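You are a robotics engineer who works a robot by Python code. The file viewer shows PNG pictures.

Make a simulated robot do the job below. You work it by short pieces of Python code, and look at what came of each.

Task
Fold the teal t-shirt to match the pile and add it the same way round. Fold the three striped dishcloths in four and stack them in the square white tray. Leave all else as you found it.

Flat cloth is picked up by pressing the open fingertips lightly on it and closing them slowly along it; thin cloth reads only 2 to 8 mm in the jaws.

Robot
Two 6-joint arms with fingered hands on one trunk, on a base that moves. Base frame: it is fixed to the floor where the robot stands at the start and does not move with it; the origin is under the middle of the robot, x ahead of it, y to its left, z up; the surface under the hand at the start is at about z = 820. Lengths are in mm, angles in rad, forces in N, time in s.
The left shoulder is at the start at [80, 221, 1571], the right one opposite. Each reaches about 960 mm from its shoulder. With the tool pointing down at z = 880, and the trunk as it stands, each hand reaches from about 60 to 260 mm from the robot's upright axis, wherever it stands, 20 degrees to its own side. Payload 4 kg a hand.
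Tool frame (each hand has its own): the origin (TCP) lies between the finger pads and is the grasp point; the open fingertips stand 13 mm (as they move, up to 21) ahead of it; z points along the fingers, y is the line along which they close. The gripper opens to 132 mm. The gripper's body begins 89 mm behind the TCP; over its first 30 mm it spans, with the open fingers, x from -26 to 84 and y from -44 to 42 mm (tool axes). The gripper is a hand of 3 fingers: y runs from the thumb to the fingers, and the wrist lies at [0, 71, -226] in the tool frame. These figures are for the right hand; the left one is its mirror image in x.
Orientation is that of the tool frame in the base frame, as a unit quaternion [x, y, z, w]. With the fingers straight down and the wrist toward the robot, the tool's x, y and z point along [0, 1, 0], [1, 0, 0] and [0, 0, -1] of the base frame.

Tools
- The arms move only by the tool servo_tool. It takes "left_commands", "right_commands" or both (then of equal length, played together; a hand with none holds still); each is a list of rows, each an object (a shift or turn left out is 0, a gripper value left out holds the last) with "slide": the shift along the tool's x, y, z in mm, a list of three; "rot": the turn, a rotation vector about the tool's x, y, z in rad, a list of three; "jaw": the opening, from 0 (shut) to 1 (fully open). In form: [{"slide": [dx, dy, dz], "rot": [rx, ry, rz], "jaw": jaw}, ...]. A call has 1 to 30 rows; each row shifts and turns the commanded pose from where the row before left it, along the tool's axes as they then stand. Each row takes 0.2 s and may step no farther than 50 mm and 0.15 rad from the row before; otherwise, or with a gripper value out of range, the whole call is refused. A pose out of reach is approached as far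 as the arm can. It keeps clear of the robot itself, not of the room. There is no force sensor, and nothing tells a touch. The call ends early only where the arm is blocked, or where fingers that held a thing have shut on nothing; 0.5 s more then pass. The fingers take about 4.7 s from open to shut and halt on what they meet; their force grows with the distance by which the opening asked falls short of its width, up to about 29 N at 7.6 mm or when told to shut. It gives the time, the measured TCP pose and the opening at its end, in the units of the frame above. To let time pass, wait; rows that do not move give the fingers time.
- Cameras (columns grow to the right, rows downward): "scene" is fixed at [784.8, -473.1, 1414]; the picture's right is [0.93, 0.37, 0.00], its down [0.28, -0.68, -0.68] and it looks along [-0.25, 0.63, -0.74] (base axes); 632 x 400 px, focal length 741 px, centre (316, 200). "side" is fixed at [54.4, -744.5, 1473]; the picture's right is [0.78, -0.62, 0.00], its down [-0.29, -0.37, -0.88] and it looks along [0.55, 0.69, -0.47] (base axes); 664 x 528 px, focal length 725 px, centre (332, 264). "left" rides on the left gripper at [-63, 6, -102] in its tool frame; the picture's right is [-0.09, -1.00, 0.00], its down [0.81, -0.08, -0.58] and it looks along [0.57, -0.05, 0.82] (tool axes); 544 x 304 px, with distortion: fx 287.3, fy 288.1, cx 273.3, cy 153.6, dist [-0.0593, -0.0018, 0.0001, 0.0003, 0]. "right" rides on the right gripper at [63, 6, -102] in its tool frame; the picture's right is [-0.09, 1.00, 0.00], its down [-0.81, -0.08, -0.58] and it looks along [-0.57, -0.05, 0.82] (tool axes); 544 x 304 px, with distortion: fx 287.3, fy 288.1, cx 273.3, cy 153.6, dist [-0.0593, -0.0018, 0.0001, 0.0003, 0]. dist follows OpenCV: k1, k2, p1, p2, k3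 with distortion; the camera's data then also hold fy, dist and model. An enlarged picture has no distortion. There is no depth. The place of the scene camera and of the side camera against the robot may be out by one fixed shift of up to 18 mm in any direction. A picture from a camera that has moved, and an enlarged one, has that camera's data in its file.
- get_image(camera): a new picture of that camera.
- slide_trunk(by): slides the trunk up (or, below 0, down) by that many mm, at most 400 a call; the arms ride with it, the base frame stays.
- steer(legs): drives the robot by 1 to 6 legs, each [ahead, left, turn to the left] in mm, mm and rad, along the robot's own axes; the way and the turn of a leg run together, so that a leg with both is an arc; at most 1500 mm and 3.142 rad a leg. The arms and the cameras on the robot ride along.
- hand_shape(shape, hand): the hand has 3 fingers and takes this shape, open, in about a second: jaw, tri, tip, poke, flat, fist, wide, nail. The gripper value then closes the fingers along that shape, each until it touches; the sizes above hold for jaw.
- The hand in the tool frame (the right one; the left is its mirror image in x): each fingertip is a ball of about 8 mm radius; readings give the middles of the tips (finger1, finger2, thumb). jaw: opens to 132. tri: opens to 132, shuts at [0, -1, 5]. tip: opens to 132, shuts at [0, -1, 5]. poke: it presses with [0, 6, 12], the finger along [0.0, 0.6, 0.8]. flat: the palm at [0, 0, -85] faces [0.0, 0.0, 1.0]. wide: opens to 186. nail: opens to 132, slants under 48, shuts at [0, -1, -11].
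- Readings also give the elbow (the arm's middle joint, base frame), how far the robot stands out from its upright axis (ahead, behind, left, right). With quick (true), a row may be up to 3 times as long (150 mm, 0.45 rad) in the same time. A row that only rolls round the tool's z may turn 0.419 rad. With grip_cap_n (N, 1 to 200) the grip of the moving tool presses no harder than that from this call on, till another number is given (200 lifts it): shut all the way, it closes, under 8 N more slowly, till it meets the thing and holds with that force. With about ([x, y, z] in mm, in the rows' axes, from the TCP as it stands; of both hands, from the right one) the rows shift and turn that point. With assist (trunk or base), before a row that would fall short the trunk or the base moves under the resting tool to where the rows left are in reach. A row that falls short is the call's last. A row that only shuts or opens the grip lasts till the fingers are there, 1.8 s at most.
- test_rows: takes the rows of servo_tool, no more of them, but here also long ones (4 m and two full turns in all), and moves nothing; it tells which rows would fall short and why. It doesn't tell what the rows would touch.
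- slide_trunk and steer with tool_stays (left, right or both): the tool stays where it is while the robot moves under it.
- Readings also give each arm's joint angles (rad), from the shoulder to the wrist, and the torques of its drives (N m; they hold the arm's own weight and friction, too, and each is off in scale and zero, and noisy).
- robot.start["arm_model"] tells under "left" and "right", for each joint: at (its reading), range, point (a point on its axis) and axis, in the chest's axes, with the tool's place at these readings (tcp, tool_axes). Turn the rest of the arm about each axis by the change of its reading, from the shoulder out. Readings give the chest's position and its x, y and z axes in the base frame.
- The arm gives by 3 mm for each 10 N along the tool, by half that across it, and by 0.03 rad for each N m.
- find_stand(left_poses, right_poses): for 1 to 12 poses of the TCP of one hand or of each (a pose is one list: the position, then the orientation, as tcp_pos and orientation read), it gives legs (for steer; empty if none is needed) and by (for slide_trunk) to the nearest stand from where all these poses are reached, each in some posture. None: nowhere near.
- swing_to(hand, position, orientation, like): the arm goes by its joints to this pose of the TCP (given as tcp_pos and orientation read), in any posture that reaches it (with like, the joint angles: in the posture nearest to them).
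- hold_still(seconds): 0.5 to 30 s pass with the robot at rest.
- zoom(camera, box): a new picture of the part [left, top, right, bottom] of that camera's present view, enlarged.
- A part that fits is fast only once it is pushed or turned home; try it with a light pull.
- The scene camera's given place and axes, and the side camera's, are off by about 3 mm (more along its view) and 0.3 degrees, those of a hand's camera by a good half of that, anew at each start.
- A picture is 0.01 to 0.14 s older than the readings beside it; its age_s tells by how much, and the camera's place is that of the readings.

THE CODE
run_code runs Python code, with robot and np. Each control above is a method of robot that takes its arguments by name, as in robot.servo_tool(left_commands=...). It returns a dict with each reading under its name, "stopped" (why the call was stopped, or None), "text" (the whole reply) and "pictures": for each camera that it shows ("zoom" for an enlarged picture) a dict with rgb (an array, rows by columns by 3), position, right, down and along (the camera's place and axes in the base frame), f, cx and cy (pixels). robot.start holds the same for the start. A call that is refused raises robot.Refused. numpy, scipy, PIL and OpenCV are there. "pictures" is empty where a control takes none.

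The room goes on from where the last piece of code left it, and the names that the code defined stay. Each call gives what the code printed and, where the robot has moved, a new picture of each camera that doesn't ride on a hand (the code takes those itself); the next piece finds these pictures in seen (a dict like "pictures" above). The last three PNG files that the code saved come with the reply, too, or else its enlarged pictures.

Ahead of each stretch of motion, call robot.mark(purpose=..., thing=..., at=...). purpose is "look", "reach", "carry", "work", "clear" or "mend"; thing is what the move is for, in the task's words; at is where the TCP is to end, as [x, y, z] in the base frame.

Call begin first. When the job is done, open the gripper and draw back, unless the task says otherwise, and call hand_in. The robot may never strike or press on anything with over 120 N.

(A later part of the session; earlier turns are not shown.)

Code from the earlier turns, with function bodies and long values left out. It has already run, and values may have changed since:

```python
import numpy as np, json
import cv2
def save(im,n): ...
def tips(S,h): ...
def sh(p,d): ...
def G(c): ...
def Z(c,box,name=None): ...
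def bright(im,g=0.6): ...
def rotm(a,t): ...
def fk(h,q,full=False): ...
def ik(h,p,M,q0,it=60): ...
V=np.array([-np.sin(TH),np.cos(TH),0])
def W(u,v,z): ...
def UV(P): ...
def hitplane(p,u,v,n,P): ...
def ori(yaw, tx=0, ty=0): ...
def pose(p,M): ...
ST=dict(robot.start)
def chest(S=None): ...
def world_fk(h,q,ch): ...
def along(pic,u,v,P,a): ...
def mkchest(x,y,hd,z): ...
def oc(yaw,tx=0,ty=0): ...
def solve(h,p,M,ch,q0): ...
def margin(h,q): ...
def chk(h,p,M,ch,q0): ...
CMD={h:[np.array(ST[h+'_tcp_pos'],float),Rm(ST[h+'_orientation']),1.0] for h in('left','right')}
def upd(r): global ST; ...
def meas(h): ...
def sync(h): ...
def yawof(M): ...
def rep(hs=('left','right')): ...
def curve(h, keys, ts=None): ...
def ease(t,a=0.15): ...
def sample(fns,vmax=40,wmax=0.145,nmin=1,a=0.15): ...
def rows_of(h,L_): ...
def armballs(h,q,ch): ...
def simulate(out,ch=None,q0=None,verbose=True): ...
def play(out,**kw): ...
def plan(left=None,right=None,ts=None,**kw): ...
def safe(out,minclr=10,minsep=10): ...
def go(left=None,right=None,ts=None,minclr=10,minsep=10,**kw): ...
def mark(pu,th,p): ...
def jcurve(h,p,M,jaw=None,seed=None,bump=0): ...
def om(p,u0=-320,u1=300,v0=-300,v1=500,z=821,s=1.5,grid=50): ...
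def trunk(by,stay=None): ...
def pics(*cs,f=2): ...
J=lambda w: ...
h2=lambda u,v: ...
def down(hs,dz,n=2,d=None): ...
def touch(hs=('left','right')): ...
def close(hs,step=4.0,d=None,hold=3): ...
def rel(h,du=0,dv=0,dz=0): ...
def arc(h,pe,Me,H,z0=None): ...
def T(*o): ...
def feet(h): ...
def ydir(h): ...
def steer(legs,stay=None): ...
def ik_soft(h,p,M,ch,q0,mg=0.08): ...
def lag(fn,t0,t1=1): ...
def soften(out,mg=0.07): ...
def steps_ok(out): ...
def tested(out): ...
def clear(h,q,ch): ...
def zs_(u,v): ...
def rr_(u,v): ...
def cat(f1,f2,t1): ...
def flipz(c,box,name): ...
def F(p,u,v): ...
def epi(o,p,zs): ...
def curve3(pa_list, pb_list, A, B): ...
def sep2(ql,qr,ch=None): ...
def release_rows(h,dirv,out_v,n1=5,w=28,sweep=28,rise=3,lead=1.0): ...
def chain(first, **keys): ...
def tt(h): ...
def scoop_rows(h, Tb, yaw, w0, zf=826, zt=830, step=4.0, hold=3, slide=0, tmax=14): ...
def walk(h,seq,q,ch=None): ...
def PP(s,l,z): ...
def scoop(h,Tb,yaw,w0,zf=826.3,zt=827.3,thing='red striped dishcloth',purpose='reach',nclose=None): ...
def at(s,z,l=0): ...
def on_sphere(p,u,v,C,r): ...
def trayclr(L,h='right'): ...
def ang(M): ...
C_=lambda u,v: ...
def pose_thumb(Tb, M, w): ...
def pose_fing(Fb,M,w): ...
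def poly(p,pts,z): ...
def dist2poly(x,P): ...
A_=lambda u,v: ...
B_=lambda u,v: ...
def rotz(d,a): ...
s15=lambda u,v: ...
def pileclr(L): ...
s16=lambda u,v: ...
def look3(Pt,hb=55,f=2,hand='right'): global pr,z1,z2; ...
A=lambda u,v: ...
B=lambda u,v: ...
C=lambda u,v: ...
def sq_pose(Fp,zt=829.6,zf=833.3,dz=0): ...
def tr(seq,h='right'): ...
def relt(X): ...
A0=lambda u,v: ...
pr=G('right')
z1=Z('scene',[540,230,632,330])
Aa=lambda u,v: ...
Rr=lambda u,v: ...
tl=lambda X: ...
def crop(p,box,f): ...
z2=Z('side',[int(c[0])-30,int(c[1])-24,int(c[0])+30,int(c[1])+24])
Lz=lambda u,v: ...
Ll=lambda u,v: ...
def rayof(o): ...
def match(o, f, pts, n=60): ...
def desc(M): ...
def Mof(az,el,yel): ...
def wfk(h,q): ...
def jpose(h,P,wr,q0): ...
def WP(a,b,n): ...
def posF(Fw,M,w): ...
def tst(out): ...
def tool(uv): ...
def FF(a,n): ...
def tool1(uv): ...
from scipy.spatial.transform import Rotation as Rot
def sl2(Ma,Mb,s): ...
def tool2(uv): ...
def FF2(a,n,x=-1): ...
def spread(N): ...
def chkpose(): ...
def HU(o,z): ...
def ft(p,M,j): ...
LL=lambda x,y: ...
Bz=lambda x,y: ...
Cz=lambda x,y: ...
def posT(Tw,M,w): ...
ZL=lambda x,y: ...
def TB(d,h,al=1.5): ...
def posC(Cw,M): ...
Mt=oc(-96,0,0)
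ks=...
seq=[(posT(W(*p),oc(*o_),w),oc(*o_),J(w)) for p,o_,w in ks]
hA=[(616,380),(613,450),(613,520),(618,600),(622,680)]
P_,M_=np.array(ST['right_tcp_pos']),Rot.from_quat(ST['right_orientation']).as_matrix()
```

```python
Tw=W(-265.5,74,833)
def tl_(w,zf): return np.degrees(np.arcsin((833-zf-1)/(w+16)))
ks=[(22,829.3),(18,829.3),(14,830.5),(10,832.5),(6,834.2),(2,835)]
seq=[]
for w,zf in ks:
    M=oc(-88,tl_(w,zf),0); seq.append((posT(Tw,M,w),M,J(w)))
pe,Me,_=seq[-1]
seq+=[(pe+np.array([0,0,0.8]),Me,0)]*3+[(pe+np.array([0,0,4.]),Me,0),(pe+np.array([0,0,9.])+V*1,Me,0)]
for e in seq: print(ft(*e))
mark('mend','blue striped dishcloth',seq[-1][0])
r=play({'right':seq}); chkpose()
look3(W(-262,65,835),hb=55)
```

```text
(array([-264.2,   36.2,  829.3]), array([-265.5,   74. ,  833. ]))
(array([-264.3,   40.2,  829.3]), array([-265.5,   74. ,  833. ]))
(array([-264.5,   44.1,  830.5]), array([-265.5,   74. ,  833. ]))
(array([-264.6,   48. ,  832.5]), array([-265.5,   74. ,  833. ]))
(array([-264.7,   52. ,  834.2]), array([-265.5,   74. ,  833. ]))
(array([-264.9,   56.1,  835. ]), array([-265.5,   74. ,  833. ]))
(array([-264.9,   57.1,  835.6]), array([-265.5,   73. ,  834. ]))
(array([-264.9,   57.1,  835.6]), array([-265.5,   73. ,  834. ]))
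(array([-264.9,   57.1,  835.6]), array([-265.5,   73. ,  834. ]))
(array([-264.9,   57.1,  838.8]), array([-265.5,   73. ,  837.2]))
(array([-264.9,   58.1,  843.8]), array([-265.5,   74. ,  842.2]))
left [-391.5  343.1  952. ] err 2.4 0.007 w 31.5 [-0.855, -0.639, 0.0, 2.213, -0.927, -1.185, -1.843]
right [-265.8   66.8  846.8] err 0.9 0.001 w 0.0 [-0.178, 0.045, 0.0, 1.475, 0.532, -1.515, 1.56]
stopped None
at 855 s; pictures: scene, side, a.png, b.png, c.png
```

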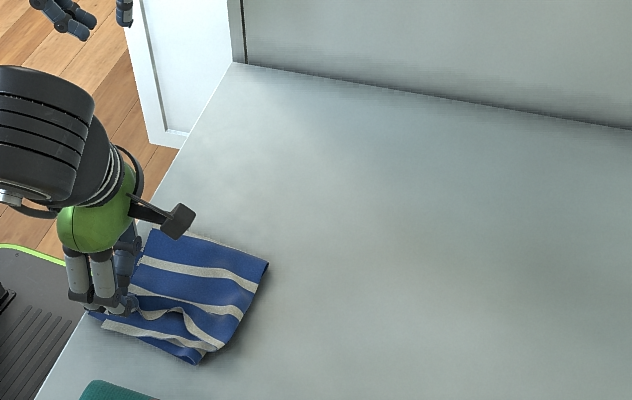

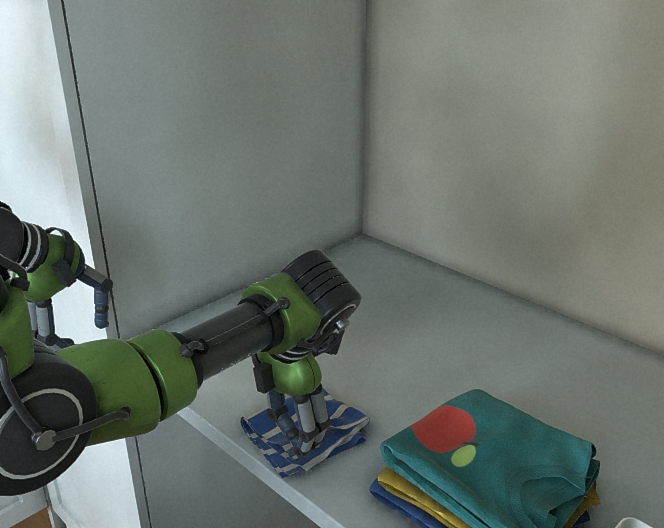

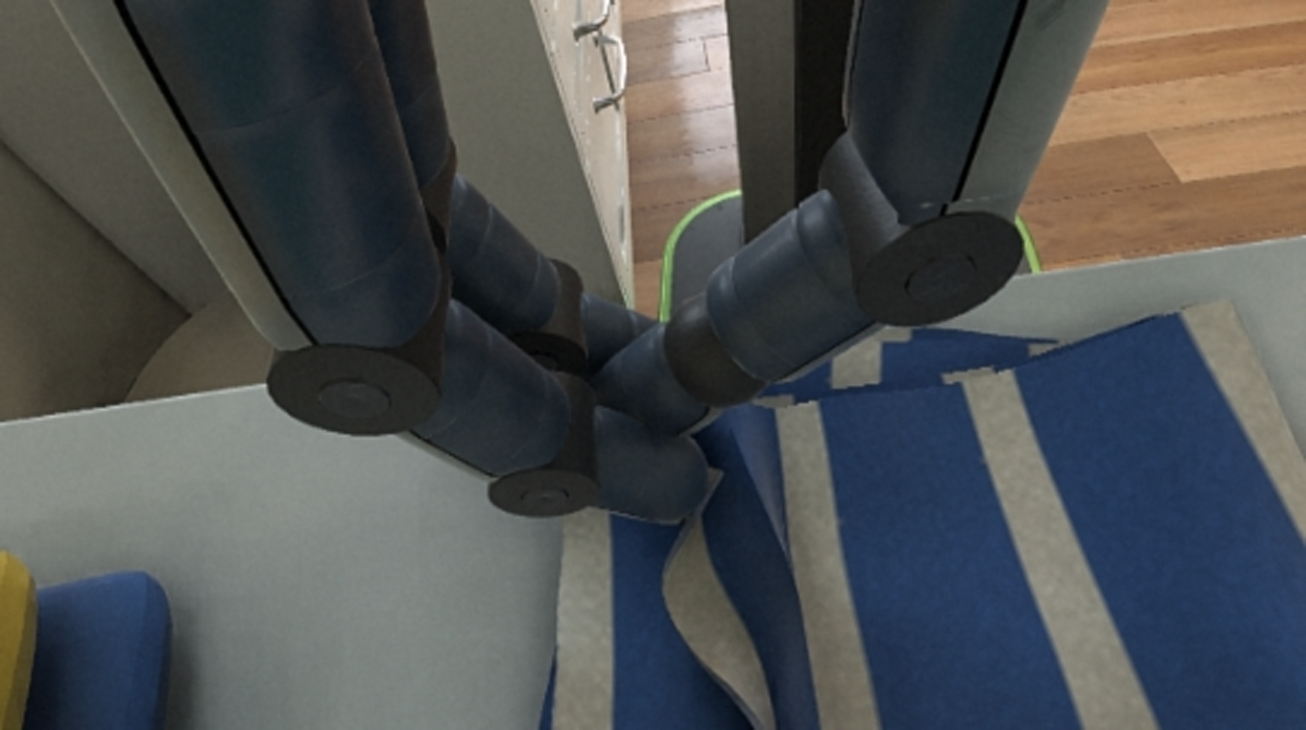

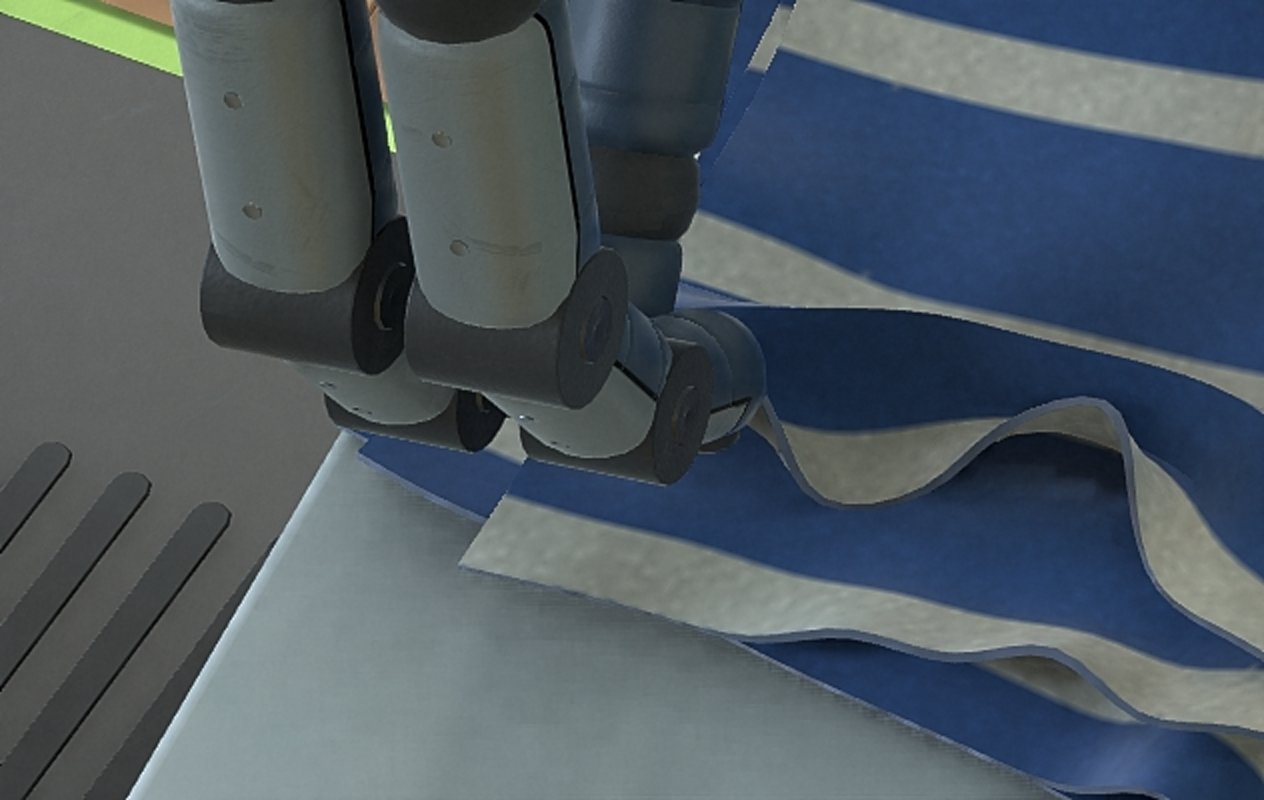

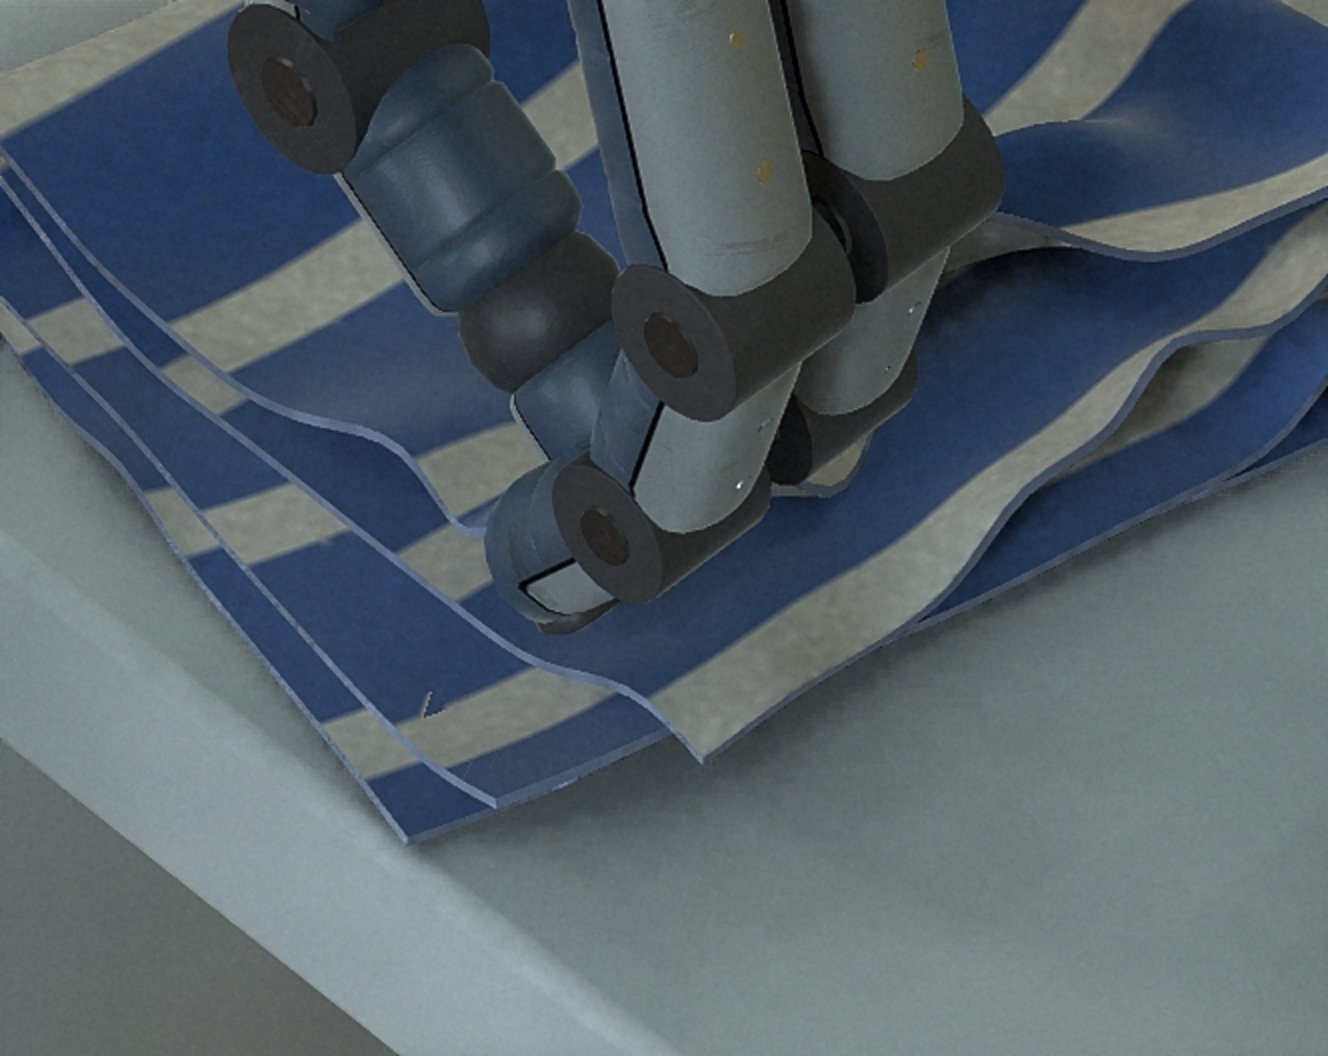

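```python
ks=[((-265,76,842),(-88,-10,0),14),((-264,76,842.5),(-88,-7,0),20),((-262,75,843),(-87,-4,0),27),((-259,71,846),(-84,-2,0),33)]
seq=[(posT(W(*p),oc(*o_),w),oc(*o_),J(w)) for p,o_,w in ks]
old=list(CMD['right']); CMD['right']=list(seq[-1])
Md=oc(-24,0,0)
Rq=[(posT(W(-259,66,862),oc(-58,0,0),46),oc(-58,0,0),J(46)),(posT(W(-266,60,862),Md,59),Md,J(59))]
o2=plan(right=Rq,vmax=14,wmax=0.145)['right']; CMD['right']=old
seq+=o2
for e in seq[::2]+seq[-1:]: print(ft(*e),round(e[2]*132))
o={'right':seq}; print(safe(o),pileclr(seq)); t=tst(o); print(t[:60])
if 'every row' in t and pileclr(seq)>-4:
    mark('mend','blue striped dishcloth',seq[-1][0])
    r=play(o); chkpose()
    look3(W(-238,70,835),hb=80)
```

```text
(array([-264. ,   46.3,  846.2]), array([-265.,   76.,  842.])) 14
(array([-259.8,   32.1,  845. ]), array([-262.,   75.,  843.])) 27
(array([-249.8,   14.7,  849.3]), array([-259.4,   76. ,  848.3])) 46
(array([-233.4,   12.2,  859.4]), array([-258.8,   68.7,  859.8])) 46
(array([-215.4,   11.1,  861. ]), array([-263.5,   68.6,  862. ])) 59
(array([-203.3,   20.5,  861. ]), array([-265.2,   62.9,  862. ])) 59
(array([-197.5,   29.5,  861. ]), array([-266.,   60.,  862.])) 59
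(array([-197.5,   29.5,  861. ]), array([-266.,   60.,  862.])) 59
rows 13 [ikerr,jmargin,clear,dq] {'right': [25, 0.0, (105, 'cam/top'), 0.12]} sep 189 {'right': [-0.13, 0.34, 0.0, 1.12, 0.31, -2.01, 0.49]}
False -8
right hand would fall short: row 11, 12 (row 11: joint 5 at
at 857 s; pictures: scene, side
```

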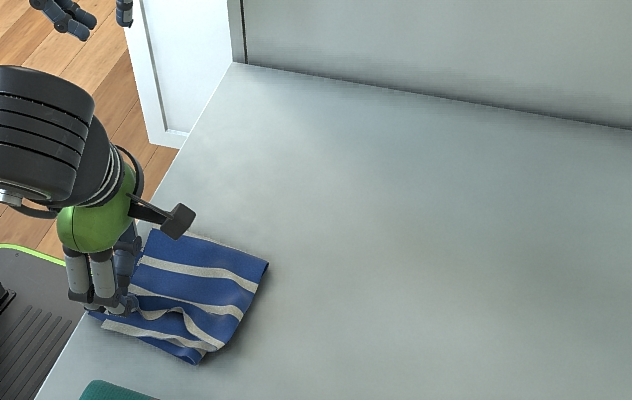

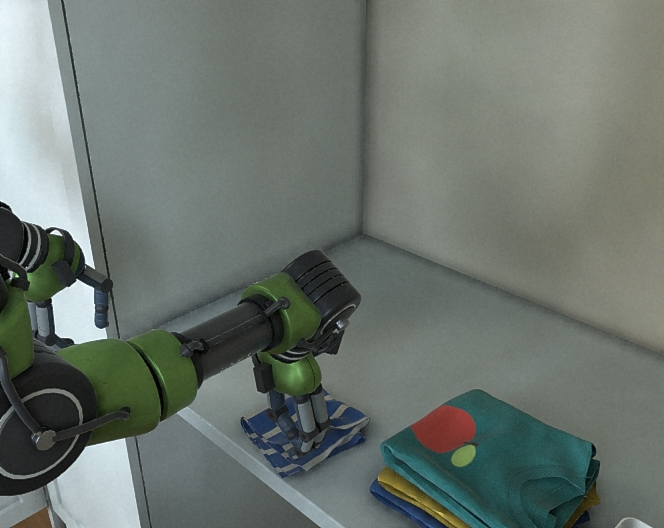

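```python
chkpose()
look3(W(-230,90,835),60)
zl=Z('left',[268,200,398,292]);save(cv2.resize(zl['rgb'],None,fx=2,fy=2,interpolation=cv2.INTER_CUBIC),'d.png')
print(zl['rgb'].shape, z1['rgb'].shape, z2['rgb'].shape)
```

```text
left [-391.5  343.1  952. ] err 2.4 0.007 w 31.5 [-0.855, -0.639, 0.0, 2.213, -0.927, -1.185, -1.843]
right [-265.8   66.8  846.8] err 0.9 0.001 w 0.0 [-0.178, 0.045, 0.0, 1.475, 0.532, -1.515, 1.56]
stopped None
(307, 544, 3) (400, 632, 3) (528, 664, 3)
at 860 s; pictures: b.png, c.png, d.png
```

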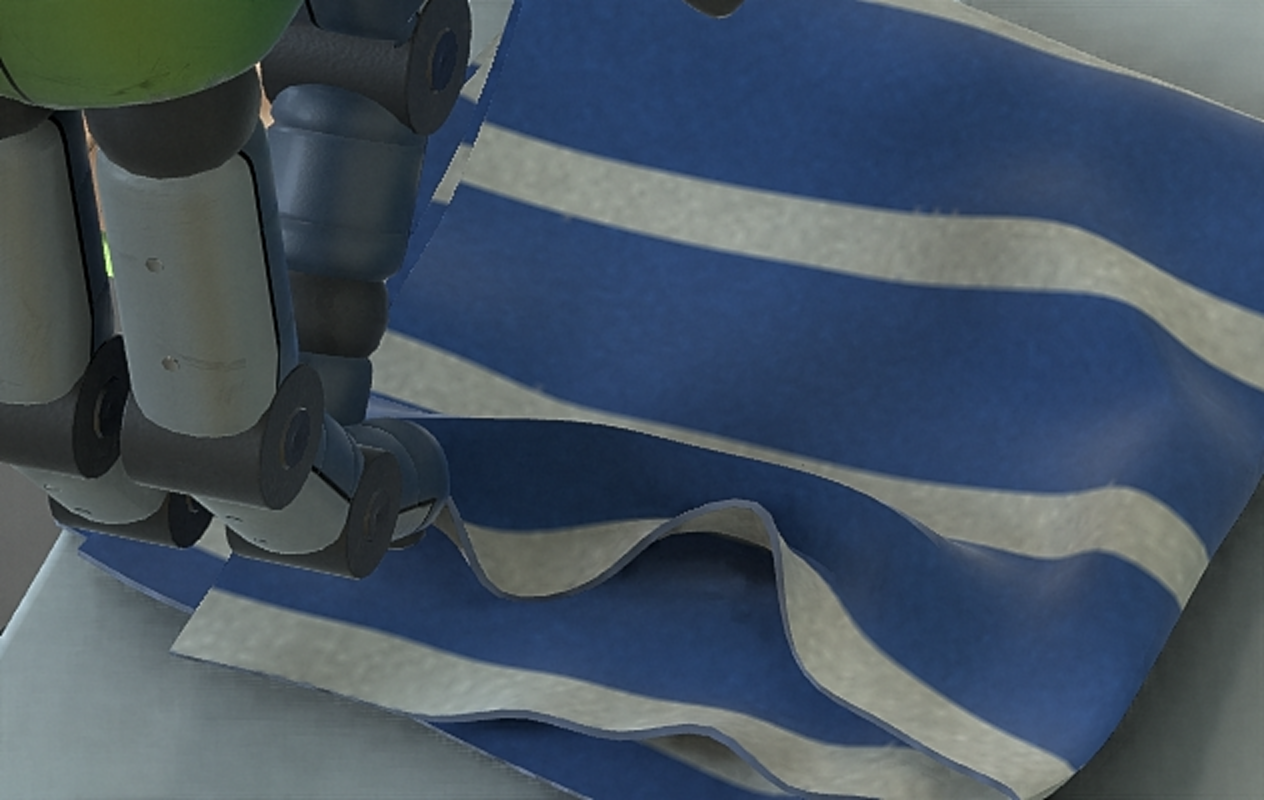

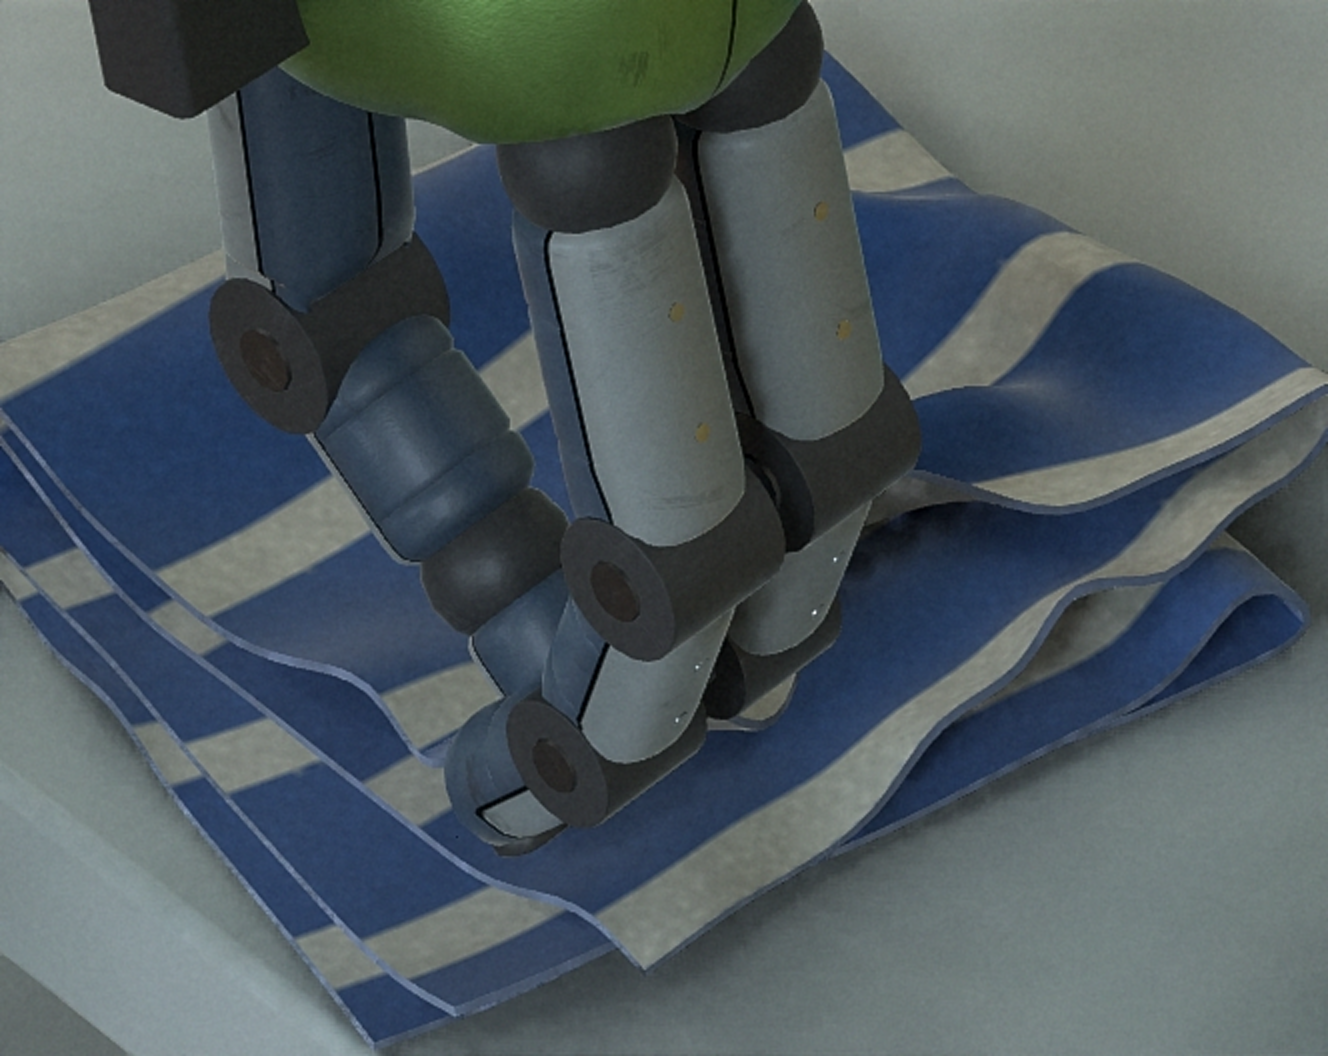

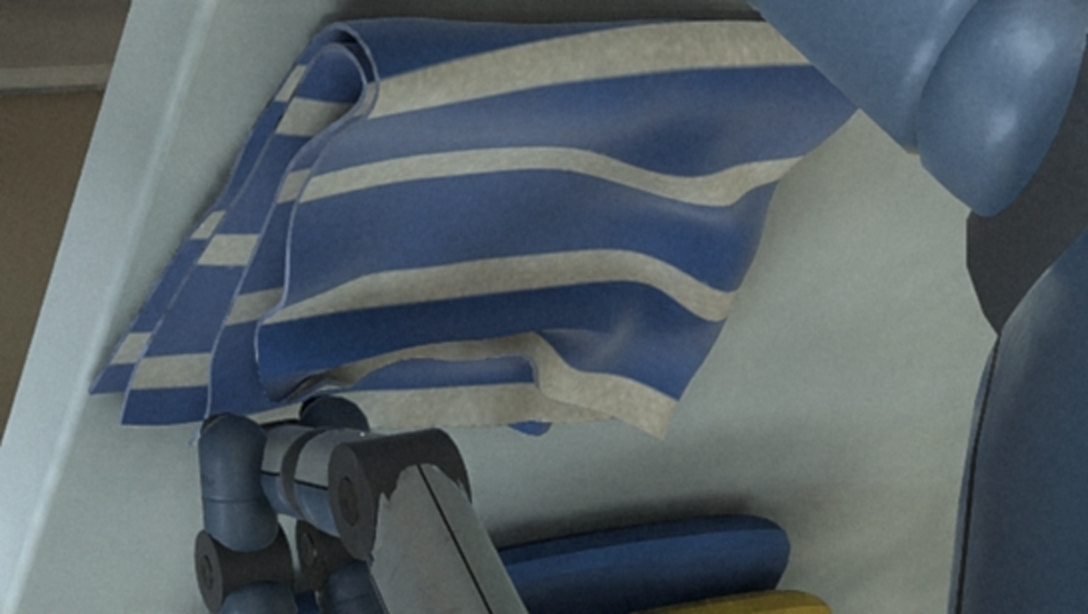

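View /tmp/a.png

```text
The path /tmp/a.png does not exist. Please provide a valid path.
```

```python
im=pr['rgb'][::-1,::-1]
save(cv2.resize(im,None,fx=2.4,fy=2.4,interpolation=cv2.INTER_CUBIC),'a.png')
s_=G('side');save(cv2.resize(s_['rgb'],None,fx=2,fy=2,interpolation=cv2.INTER_CUBIC),'s.png')
s2=G('scene');save(cv2.resize(s2['rgb'],None,fx=2,fy=2,interpolation=cv2.INTER_CUBIC),'t.png')
print(desc(CMD['right'][1]), UV(CMD['right'][0]), CMD['right'][2])
print(ST['text'])
```

```text
x az2 el0 y az-88 el10 z az-88 el-80 [-265.2   66.8  847.4] 0
clock: 853.6
left_tcp_pos: [288.6, 92.3, 952.0]
left_orientation: [0.782, -0.608, 0.088, -0.11]
left_width: 31.5
left_shape: jaw
left_fingertips: [[-11.3, 24.3, 4.6], [11.9, 23.9, 4.9], [0.1, -24.9, 3.9]]
left_joint angles: [-0.855, -0.639, 0.0, 2.213, -0.927, -1.185, -1.843]
left_joint torques: [-1.21, -3.27, -0.7, 7.55, -0.78, 0.27, 0.1]
left_elbow: [-64.0, 319.0, 1186.0]
right_tcp_pos: [447.0, -166.6, 846.8]
right_orientation: [0.993, 0.078, 0.007, 0.083]
right_width: 0.0
right_shape: jaw
right_fingertips: [[11.9, -1.0, 3.2], [-11.8, 0.3, 4.3], [-0.9, 1.9, 0.6]]
right_joint angles: [-0.178, 0.045, 0.0, 1.475, 0.532, -1.515, 1.56]
right_joint torques: [-0.06, 10.02, -1.51, 5.16, 0.61, -0.28, -0.08]
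right_elbow: [116.0, -259.0, 1137.0]
right joints allow a turn about the tool's z of: [1.222, -0.873]
trunk travel left (down, up): [-762.0, 78.0]
robot x, y, heading: [-19.4, -46.4, 0.003]
stands out: [550.0, 290.0, 450.0, 300.0]
chest position: [-16.1, -46.7, 1509.5]
chest axes: [[1.0, -0.0008, -0.0011], [0.0008, 1.0, -0.0004], [0.0011, 0.0004, 1.0]]
at 863 s; pictures: a.png, s.png, t.png
```

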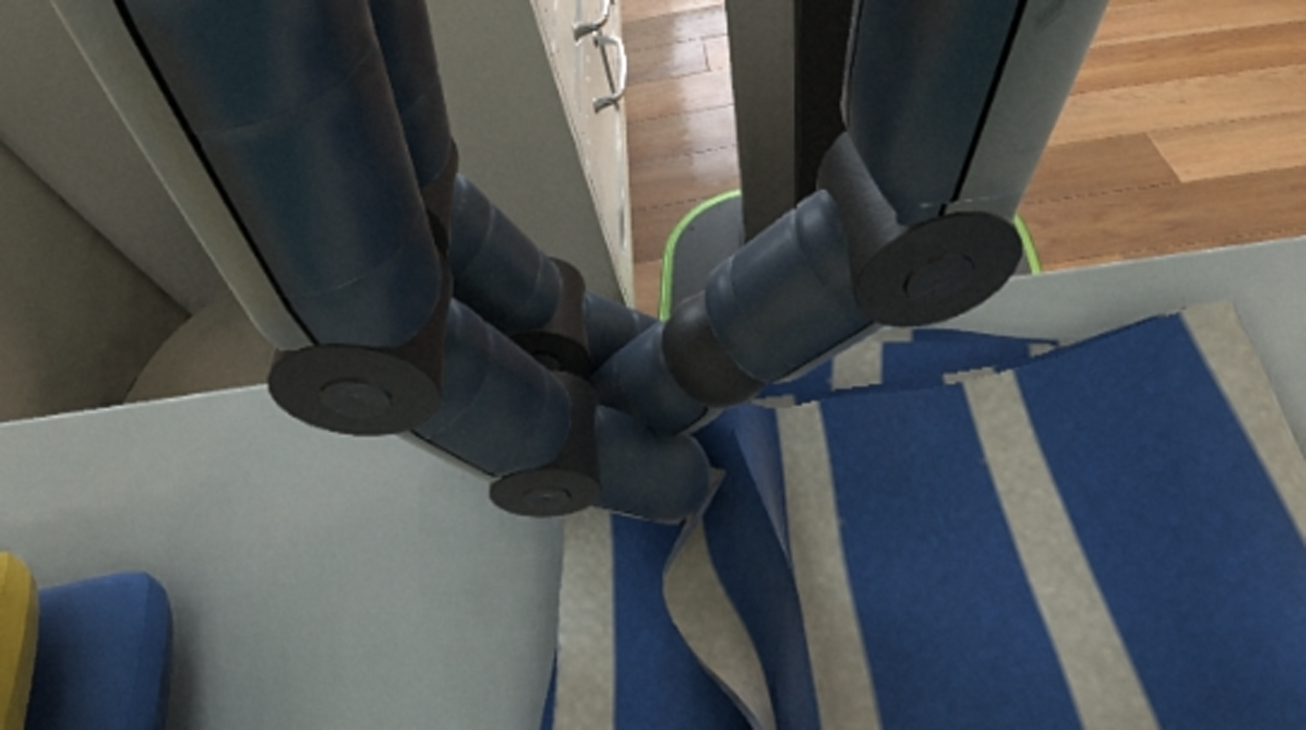

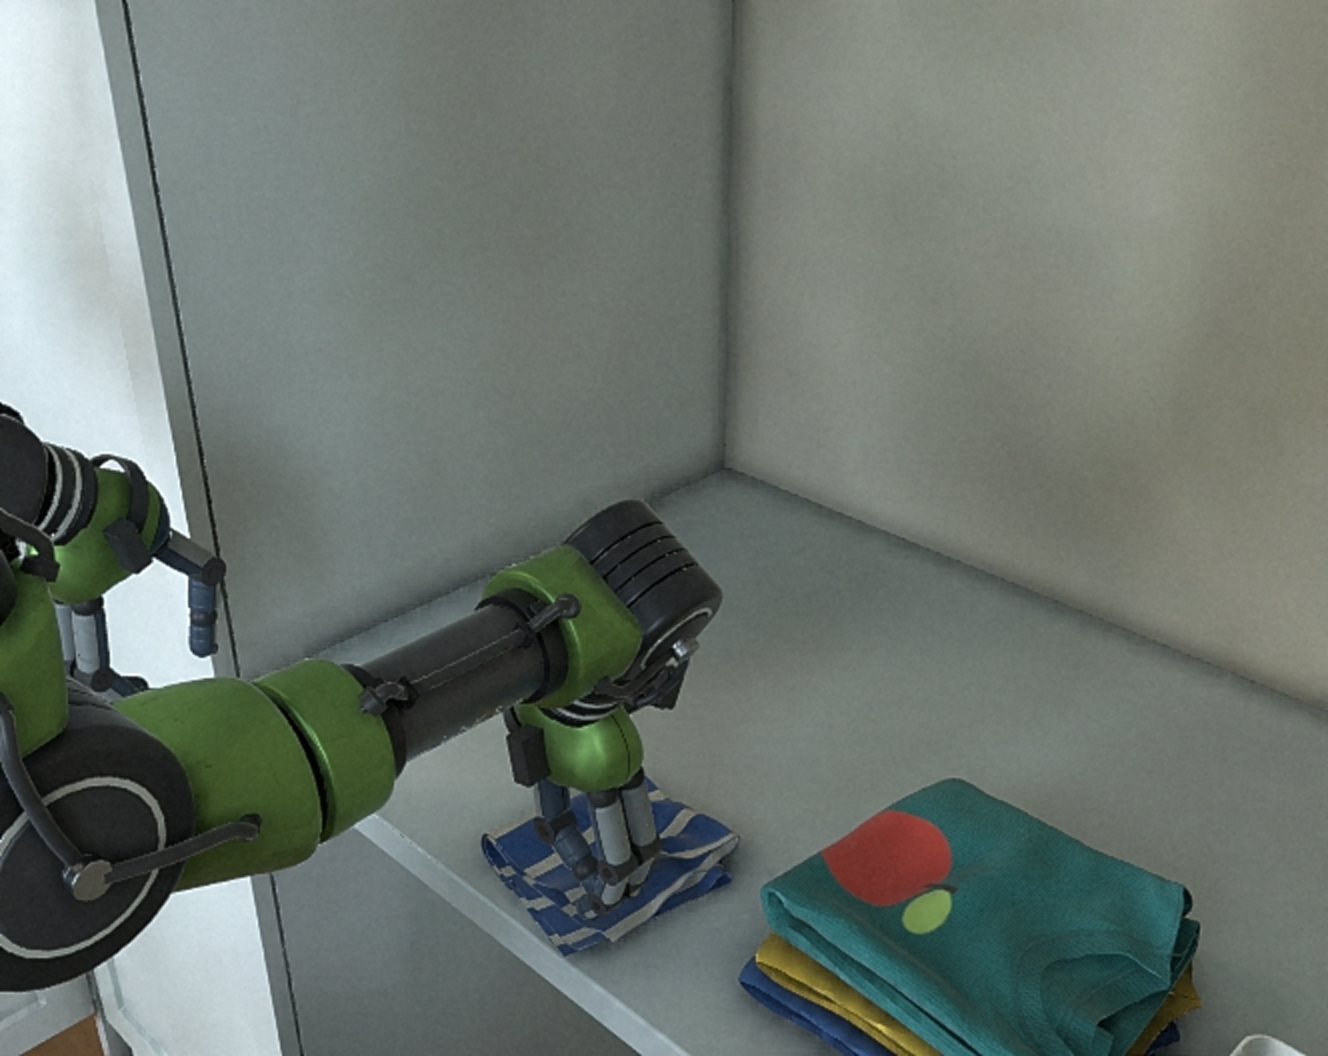

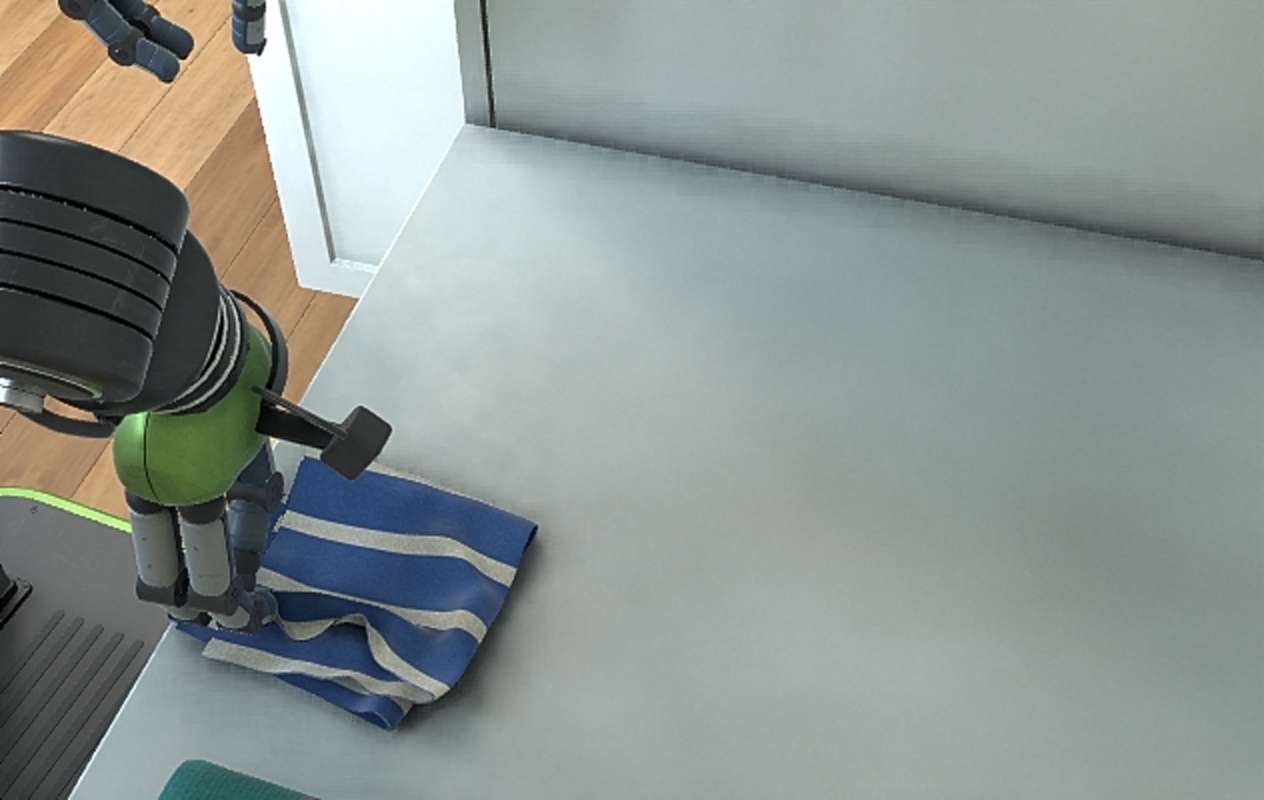

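```python
M0=CMD['right'][1]
ks=[(W(-266,55,847.5),oc(-88,-10,0),0),(W(-268,42,850),oc(-89,-10,0),0),(W(-274,32,858),oc(-92,-8,0),0)]
out=plan(right=ks,vmax=7)
print(len(out['right']),tst(out)[:200],pileclr(out['right']))
mark('clear','blue striped dishcloth',ks[-1][0])
play(out);chkpose()
look3(W(-230,90,835),60)
zl=Z('left',[268,200,398,292]);save(cv2.resize(zl['rgb'],None,fx=2,fy=2,interpolation=cv2.INTER_CUBIC),'d.png')
```

```text
8 every row is in reach
right fingertips at the last pose, as now bent (base frame): [[454.0, -200.0, 854.0], [430.0, -203.0, 855.0], [442.0, -205.0, 857.0]] 13
left [-391.5  343.   952. ] err 2.5 0.007 w 31.5 [-0.855, -0.639, 0.0, 2.213, -0.927, -1.185, -1.843]
right [-275.    31.9  857.8] err 1.0 0.001 w 0.0 [-0.072, 0.01, 0.0, 1.543, 0.559, -1.566, 1.546]
stopped None
at 868 s; pictures: scene, side, b.png, c.png, d.png
```

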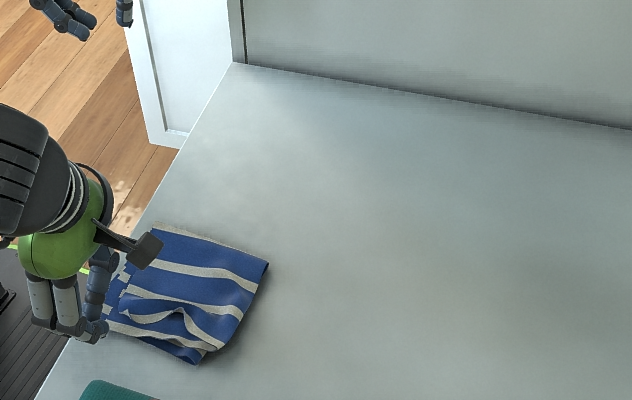

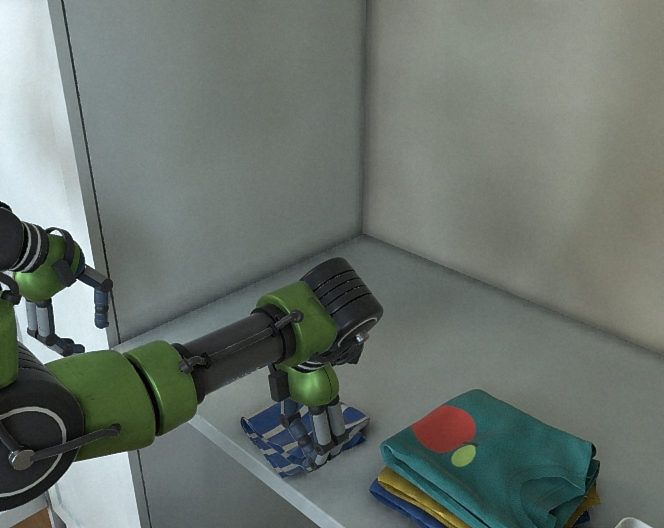

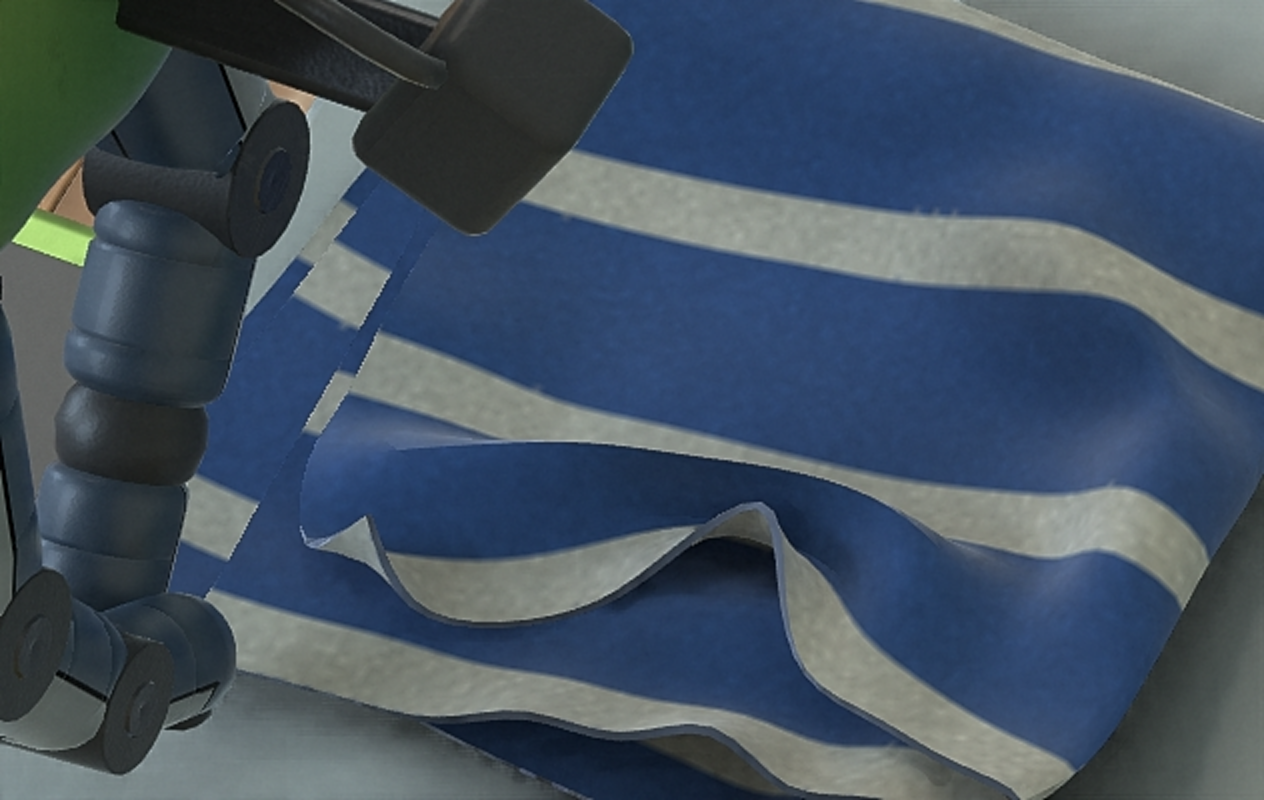

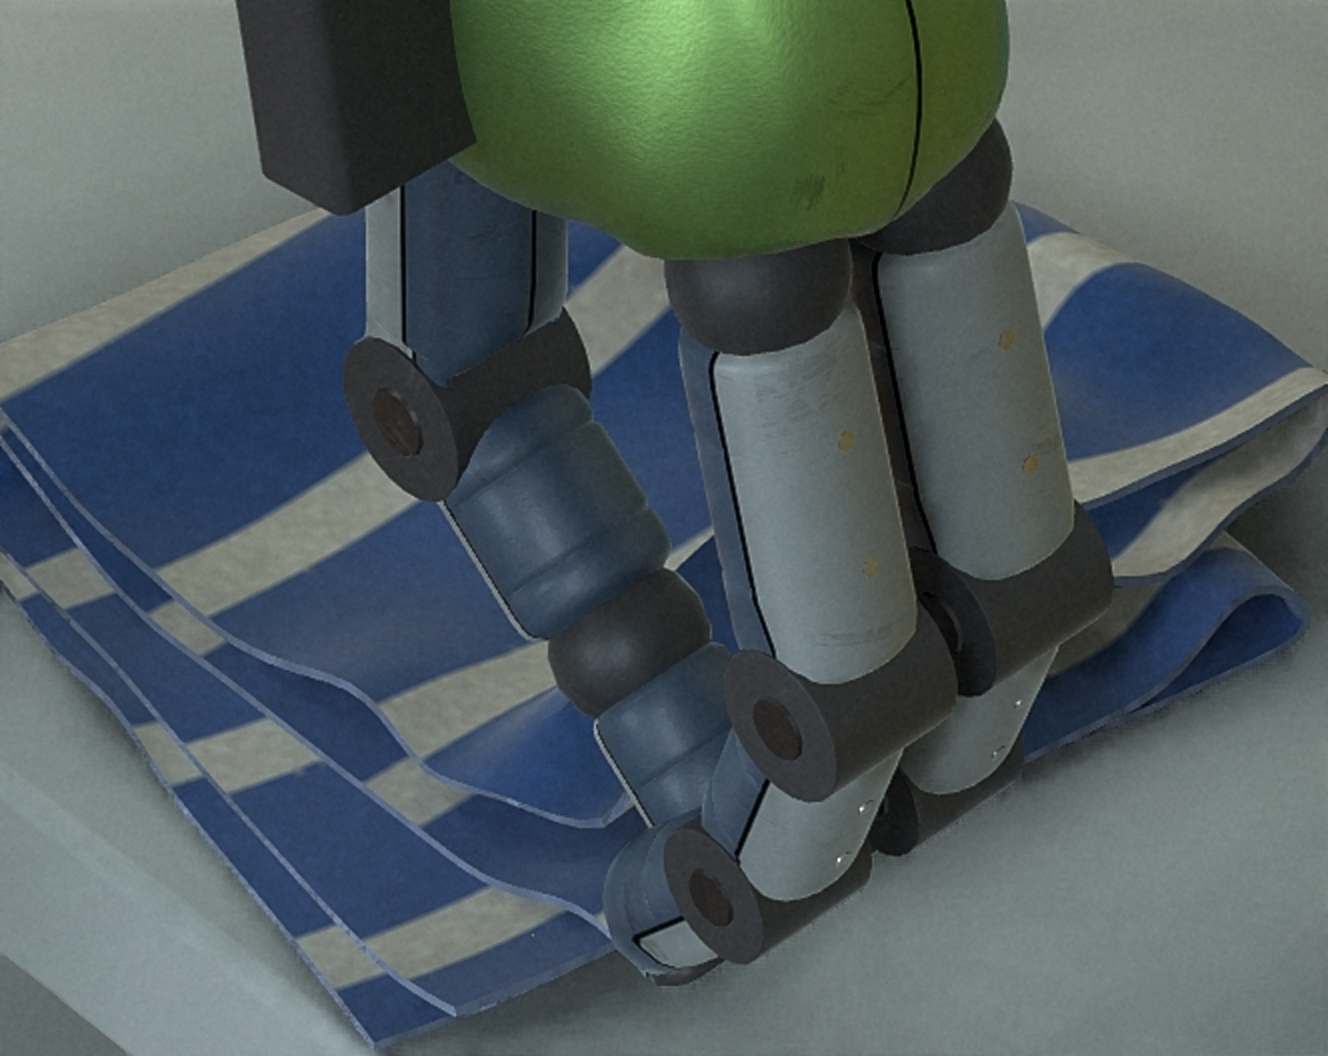

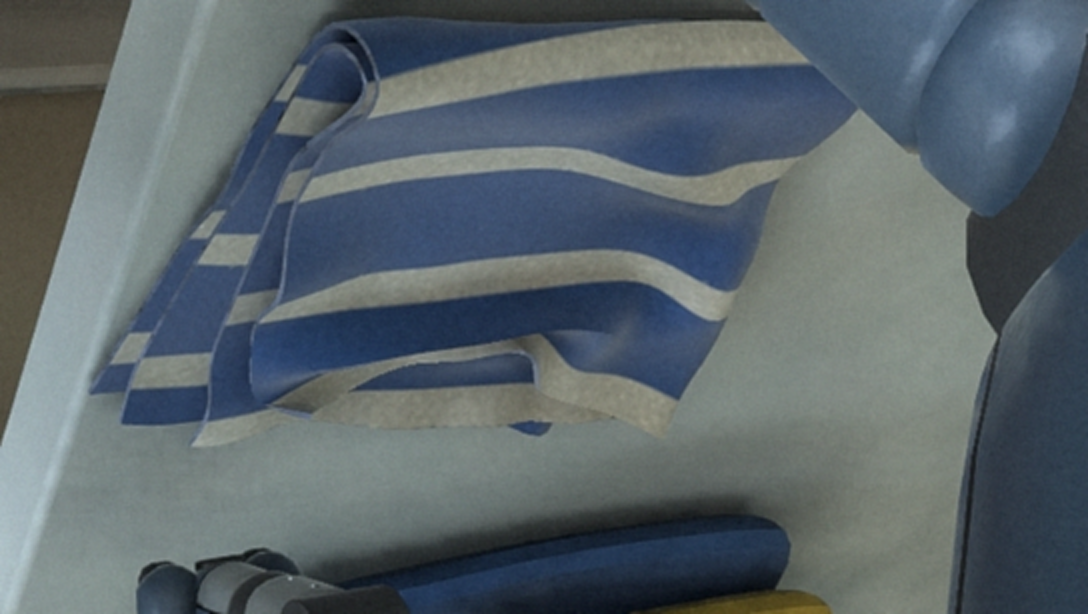

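```python
np.set_printoptions(precision=1,suppress=True)
print('tip',T(B(368,517),ZL(315,418)))
print('base',T(B(305,540),ZL(270,406)),T(B(305,540),C(605,827)),T(ZL(270,406),C(605,827)))
print('peak',T(B(757,505),ZL(530,340)))
print('L1',T(C(374,1045),ZL(90,393)),'L2',T(C(455,1015),ZL(122,424)),'L3',HU(ZL(192,447),825))
print('top far',T(C(1325,385),ZL(665,437)),'low far',T(C(1305,620),ZL(545,433)))
print('hem low',HU(B(480,625),829),HU(B(480,625),833))
im=pr['rgb'][::-1,::-1]
save(cv2.resize(im,None,fx=2.4,fy=2.4,interpolation=cv2.INTER_CUBIC),'a.png')
zl2=Z('left',[285,236,350,273]);save(cv2.resize(zl2['rgb'],None,fx=2,fy=2,interpolation=cv2.INTER_CUBIC),'d.png')
```

```text
tip (array([-255.5,   63.7,  836.5]), [0.6, 0.6])
base (array([-264.2,   61.6,  831. ]), [1.0, 1.0]) (array([-266. ,   62.6,  829.9]), [0.7, 0.7]) (array([-265. ,   63.3,  830.9]), [1.3, 1.3])
peak (array([-207.4,   80.1,  834.9]), [1.5, 1.5])
L1 (array([-302.9,   62.5,  822.6]), [0.1, 0.1]) L2 (array([-295.7,   56.3,  826.7]), [0.3, 0.3]) L3 [-274.8   40.7  825. ]
top far (array([-160.2,   46.8,  842.5]), [0.4, 0.4]) low far (array([-180.3,   31.2,  827.8]), [0.6, 0.6])
hem low [-238.5   56.1  829. ] [-236.8   53.9  833. ]
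at 868 s; pictures: a.png, d.png
```

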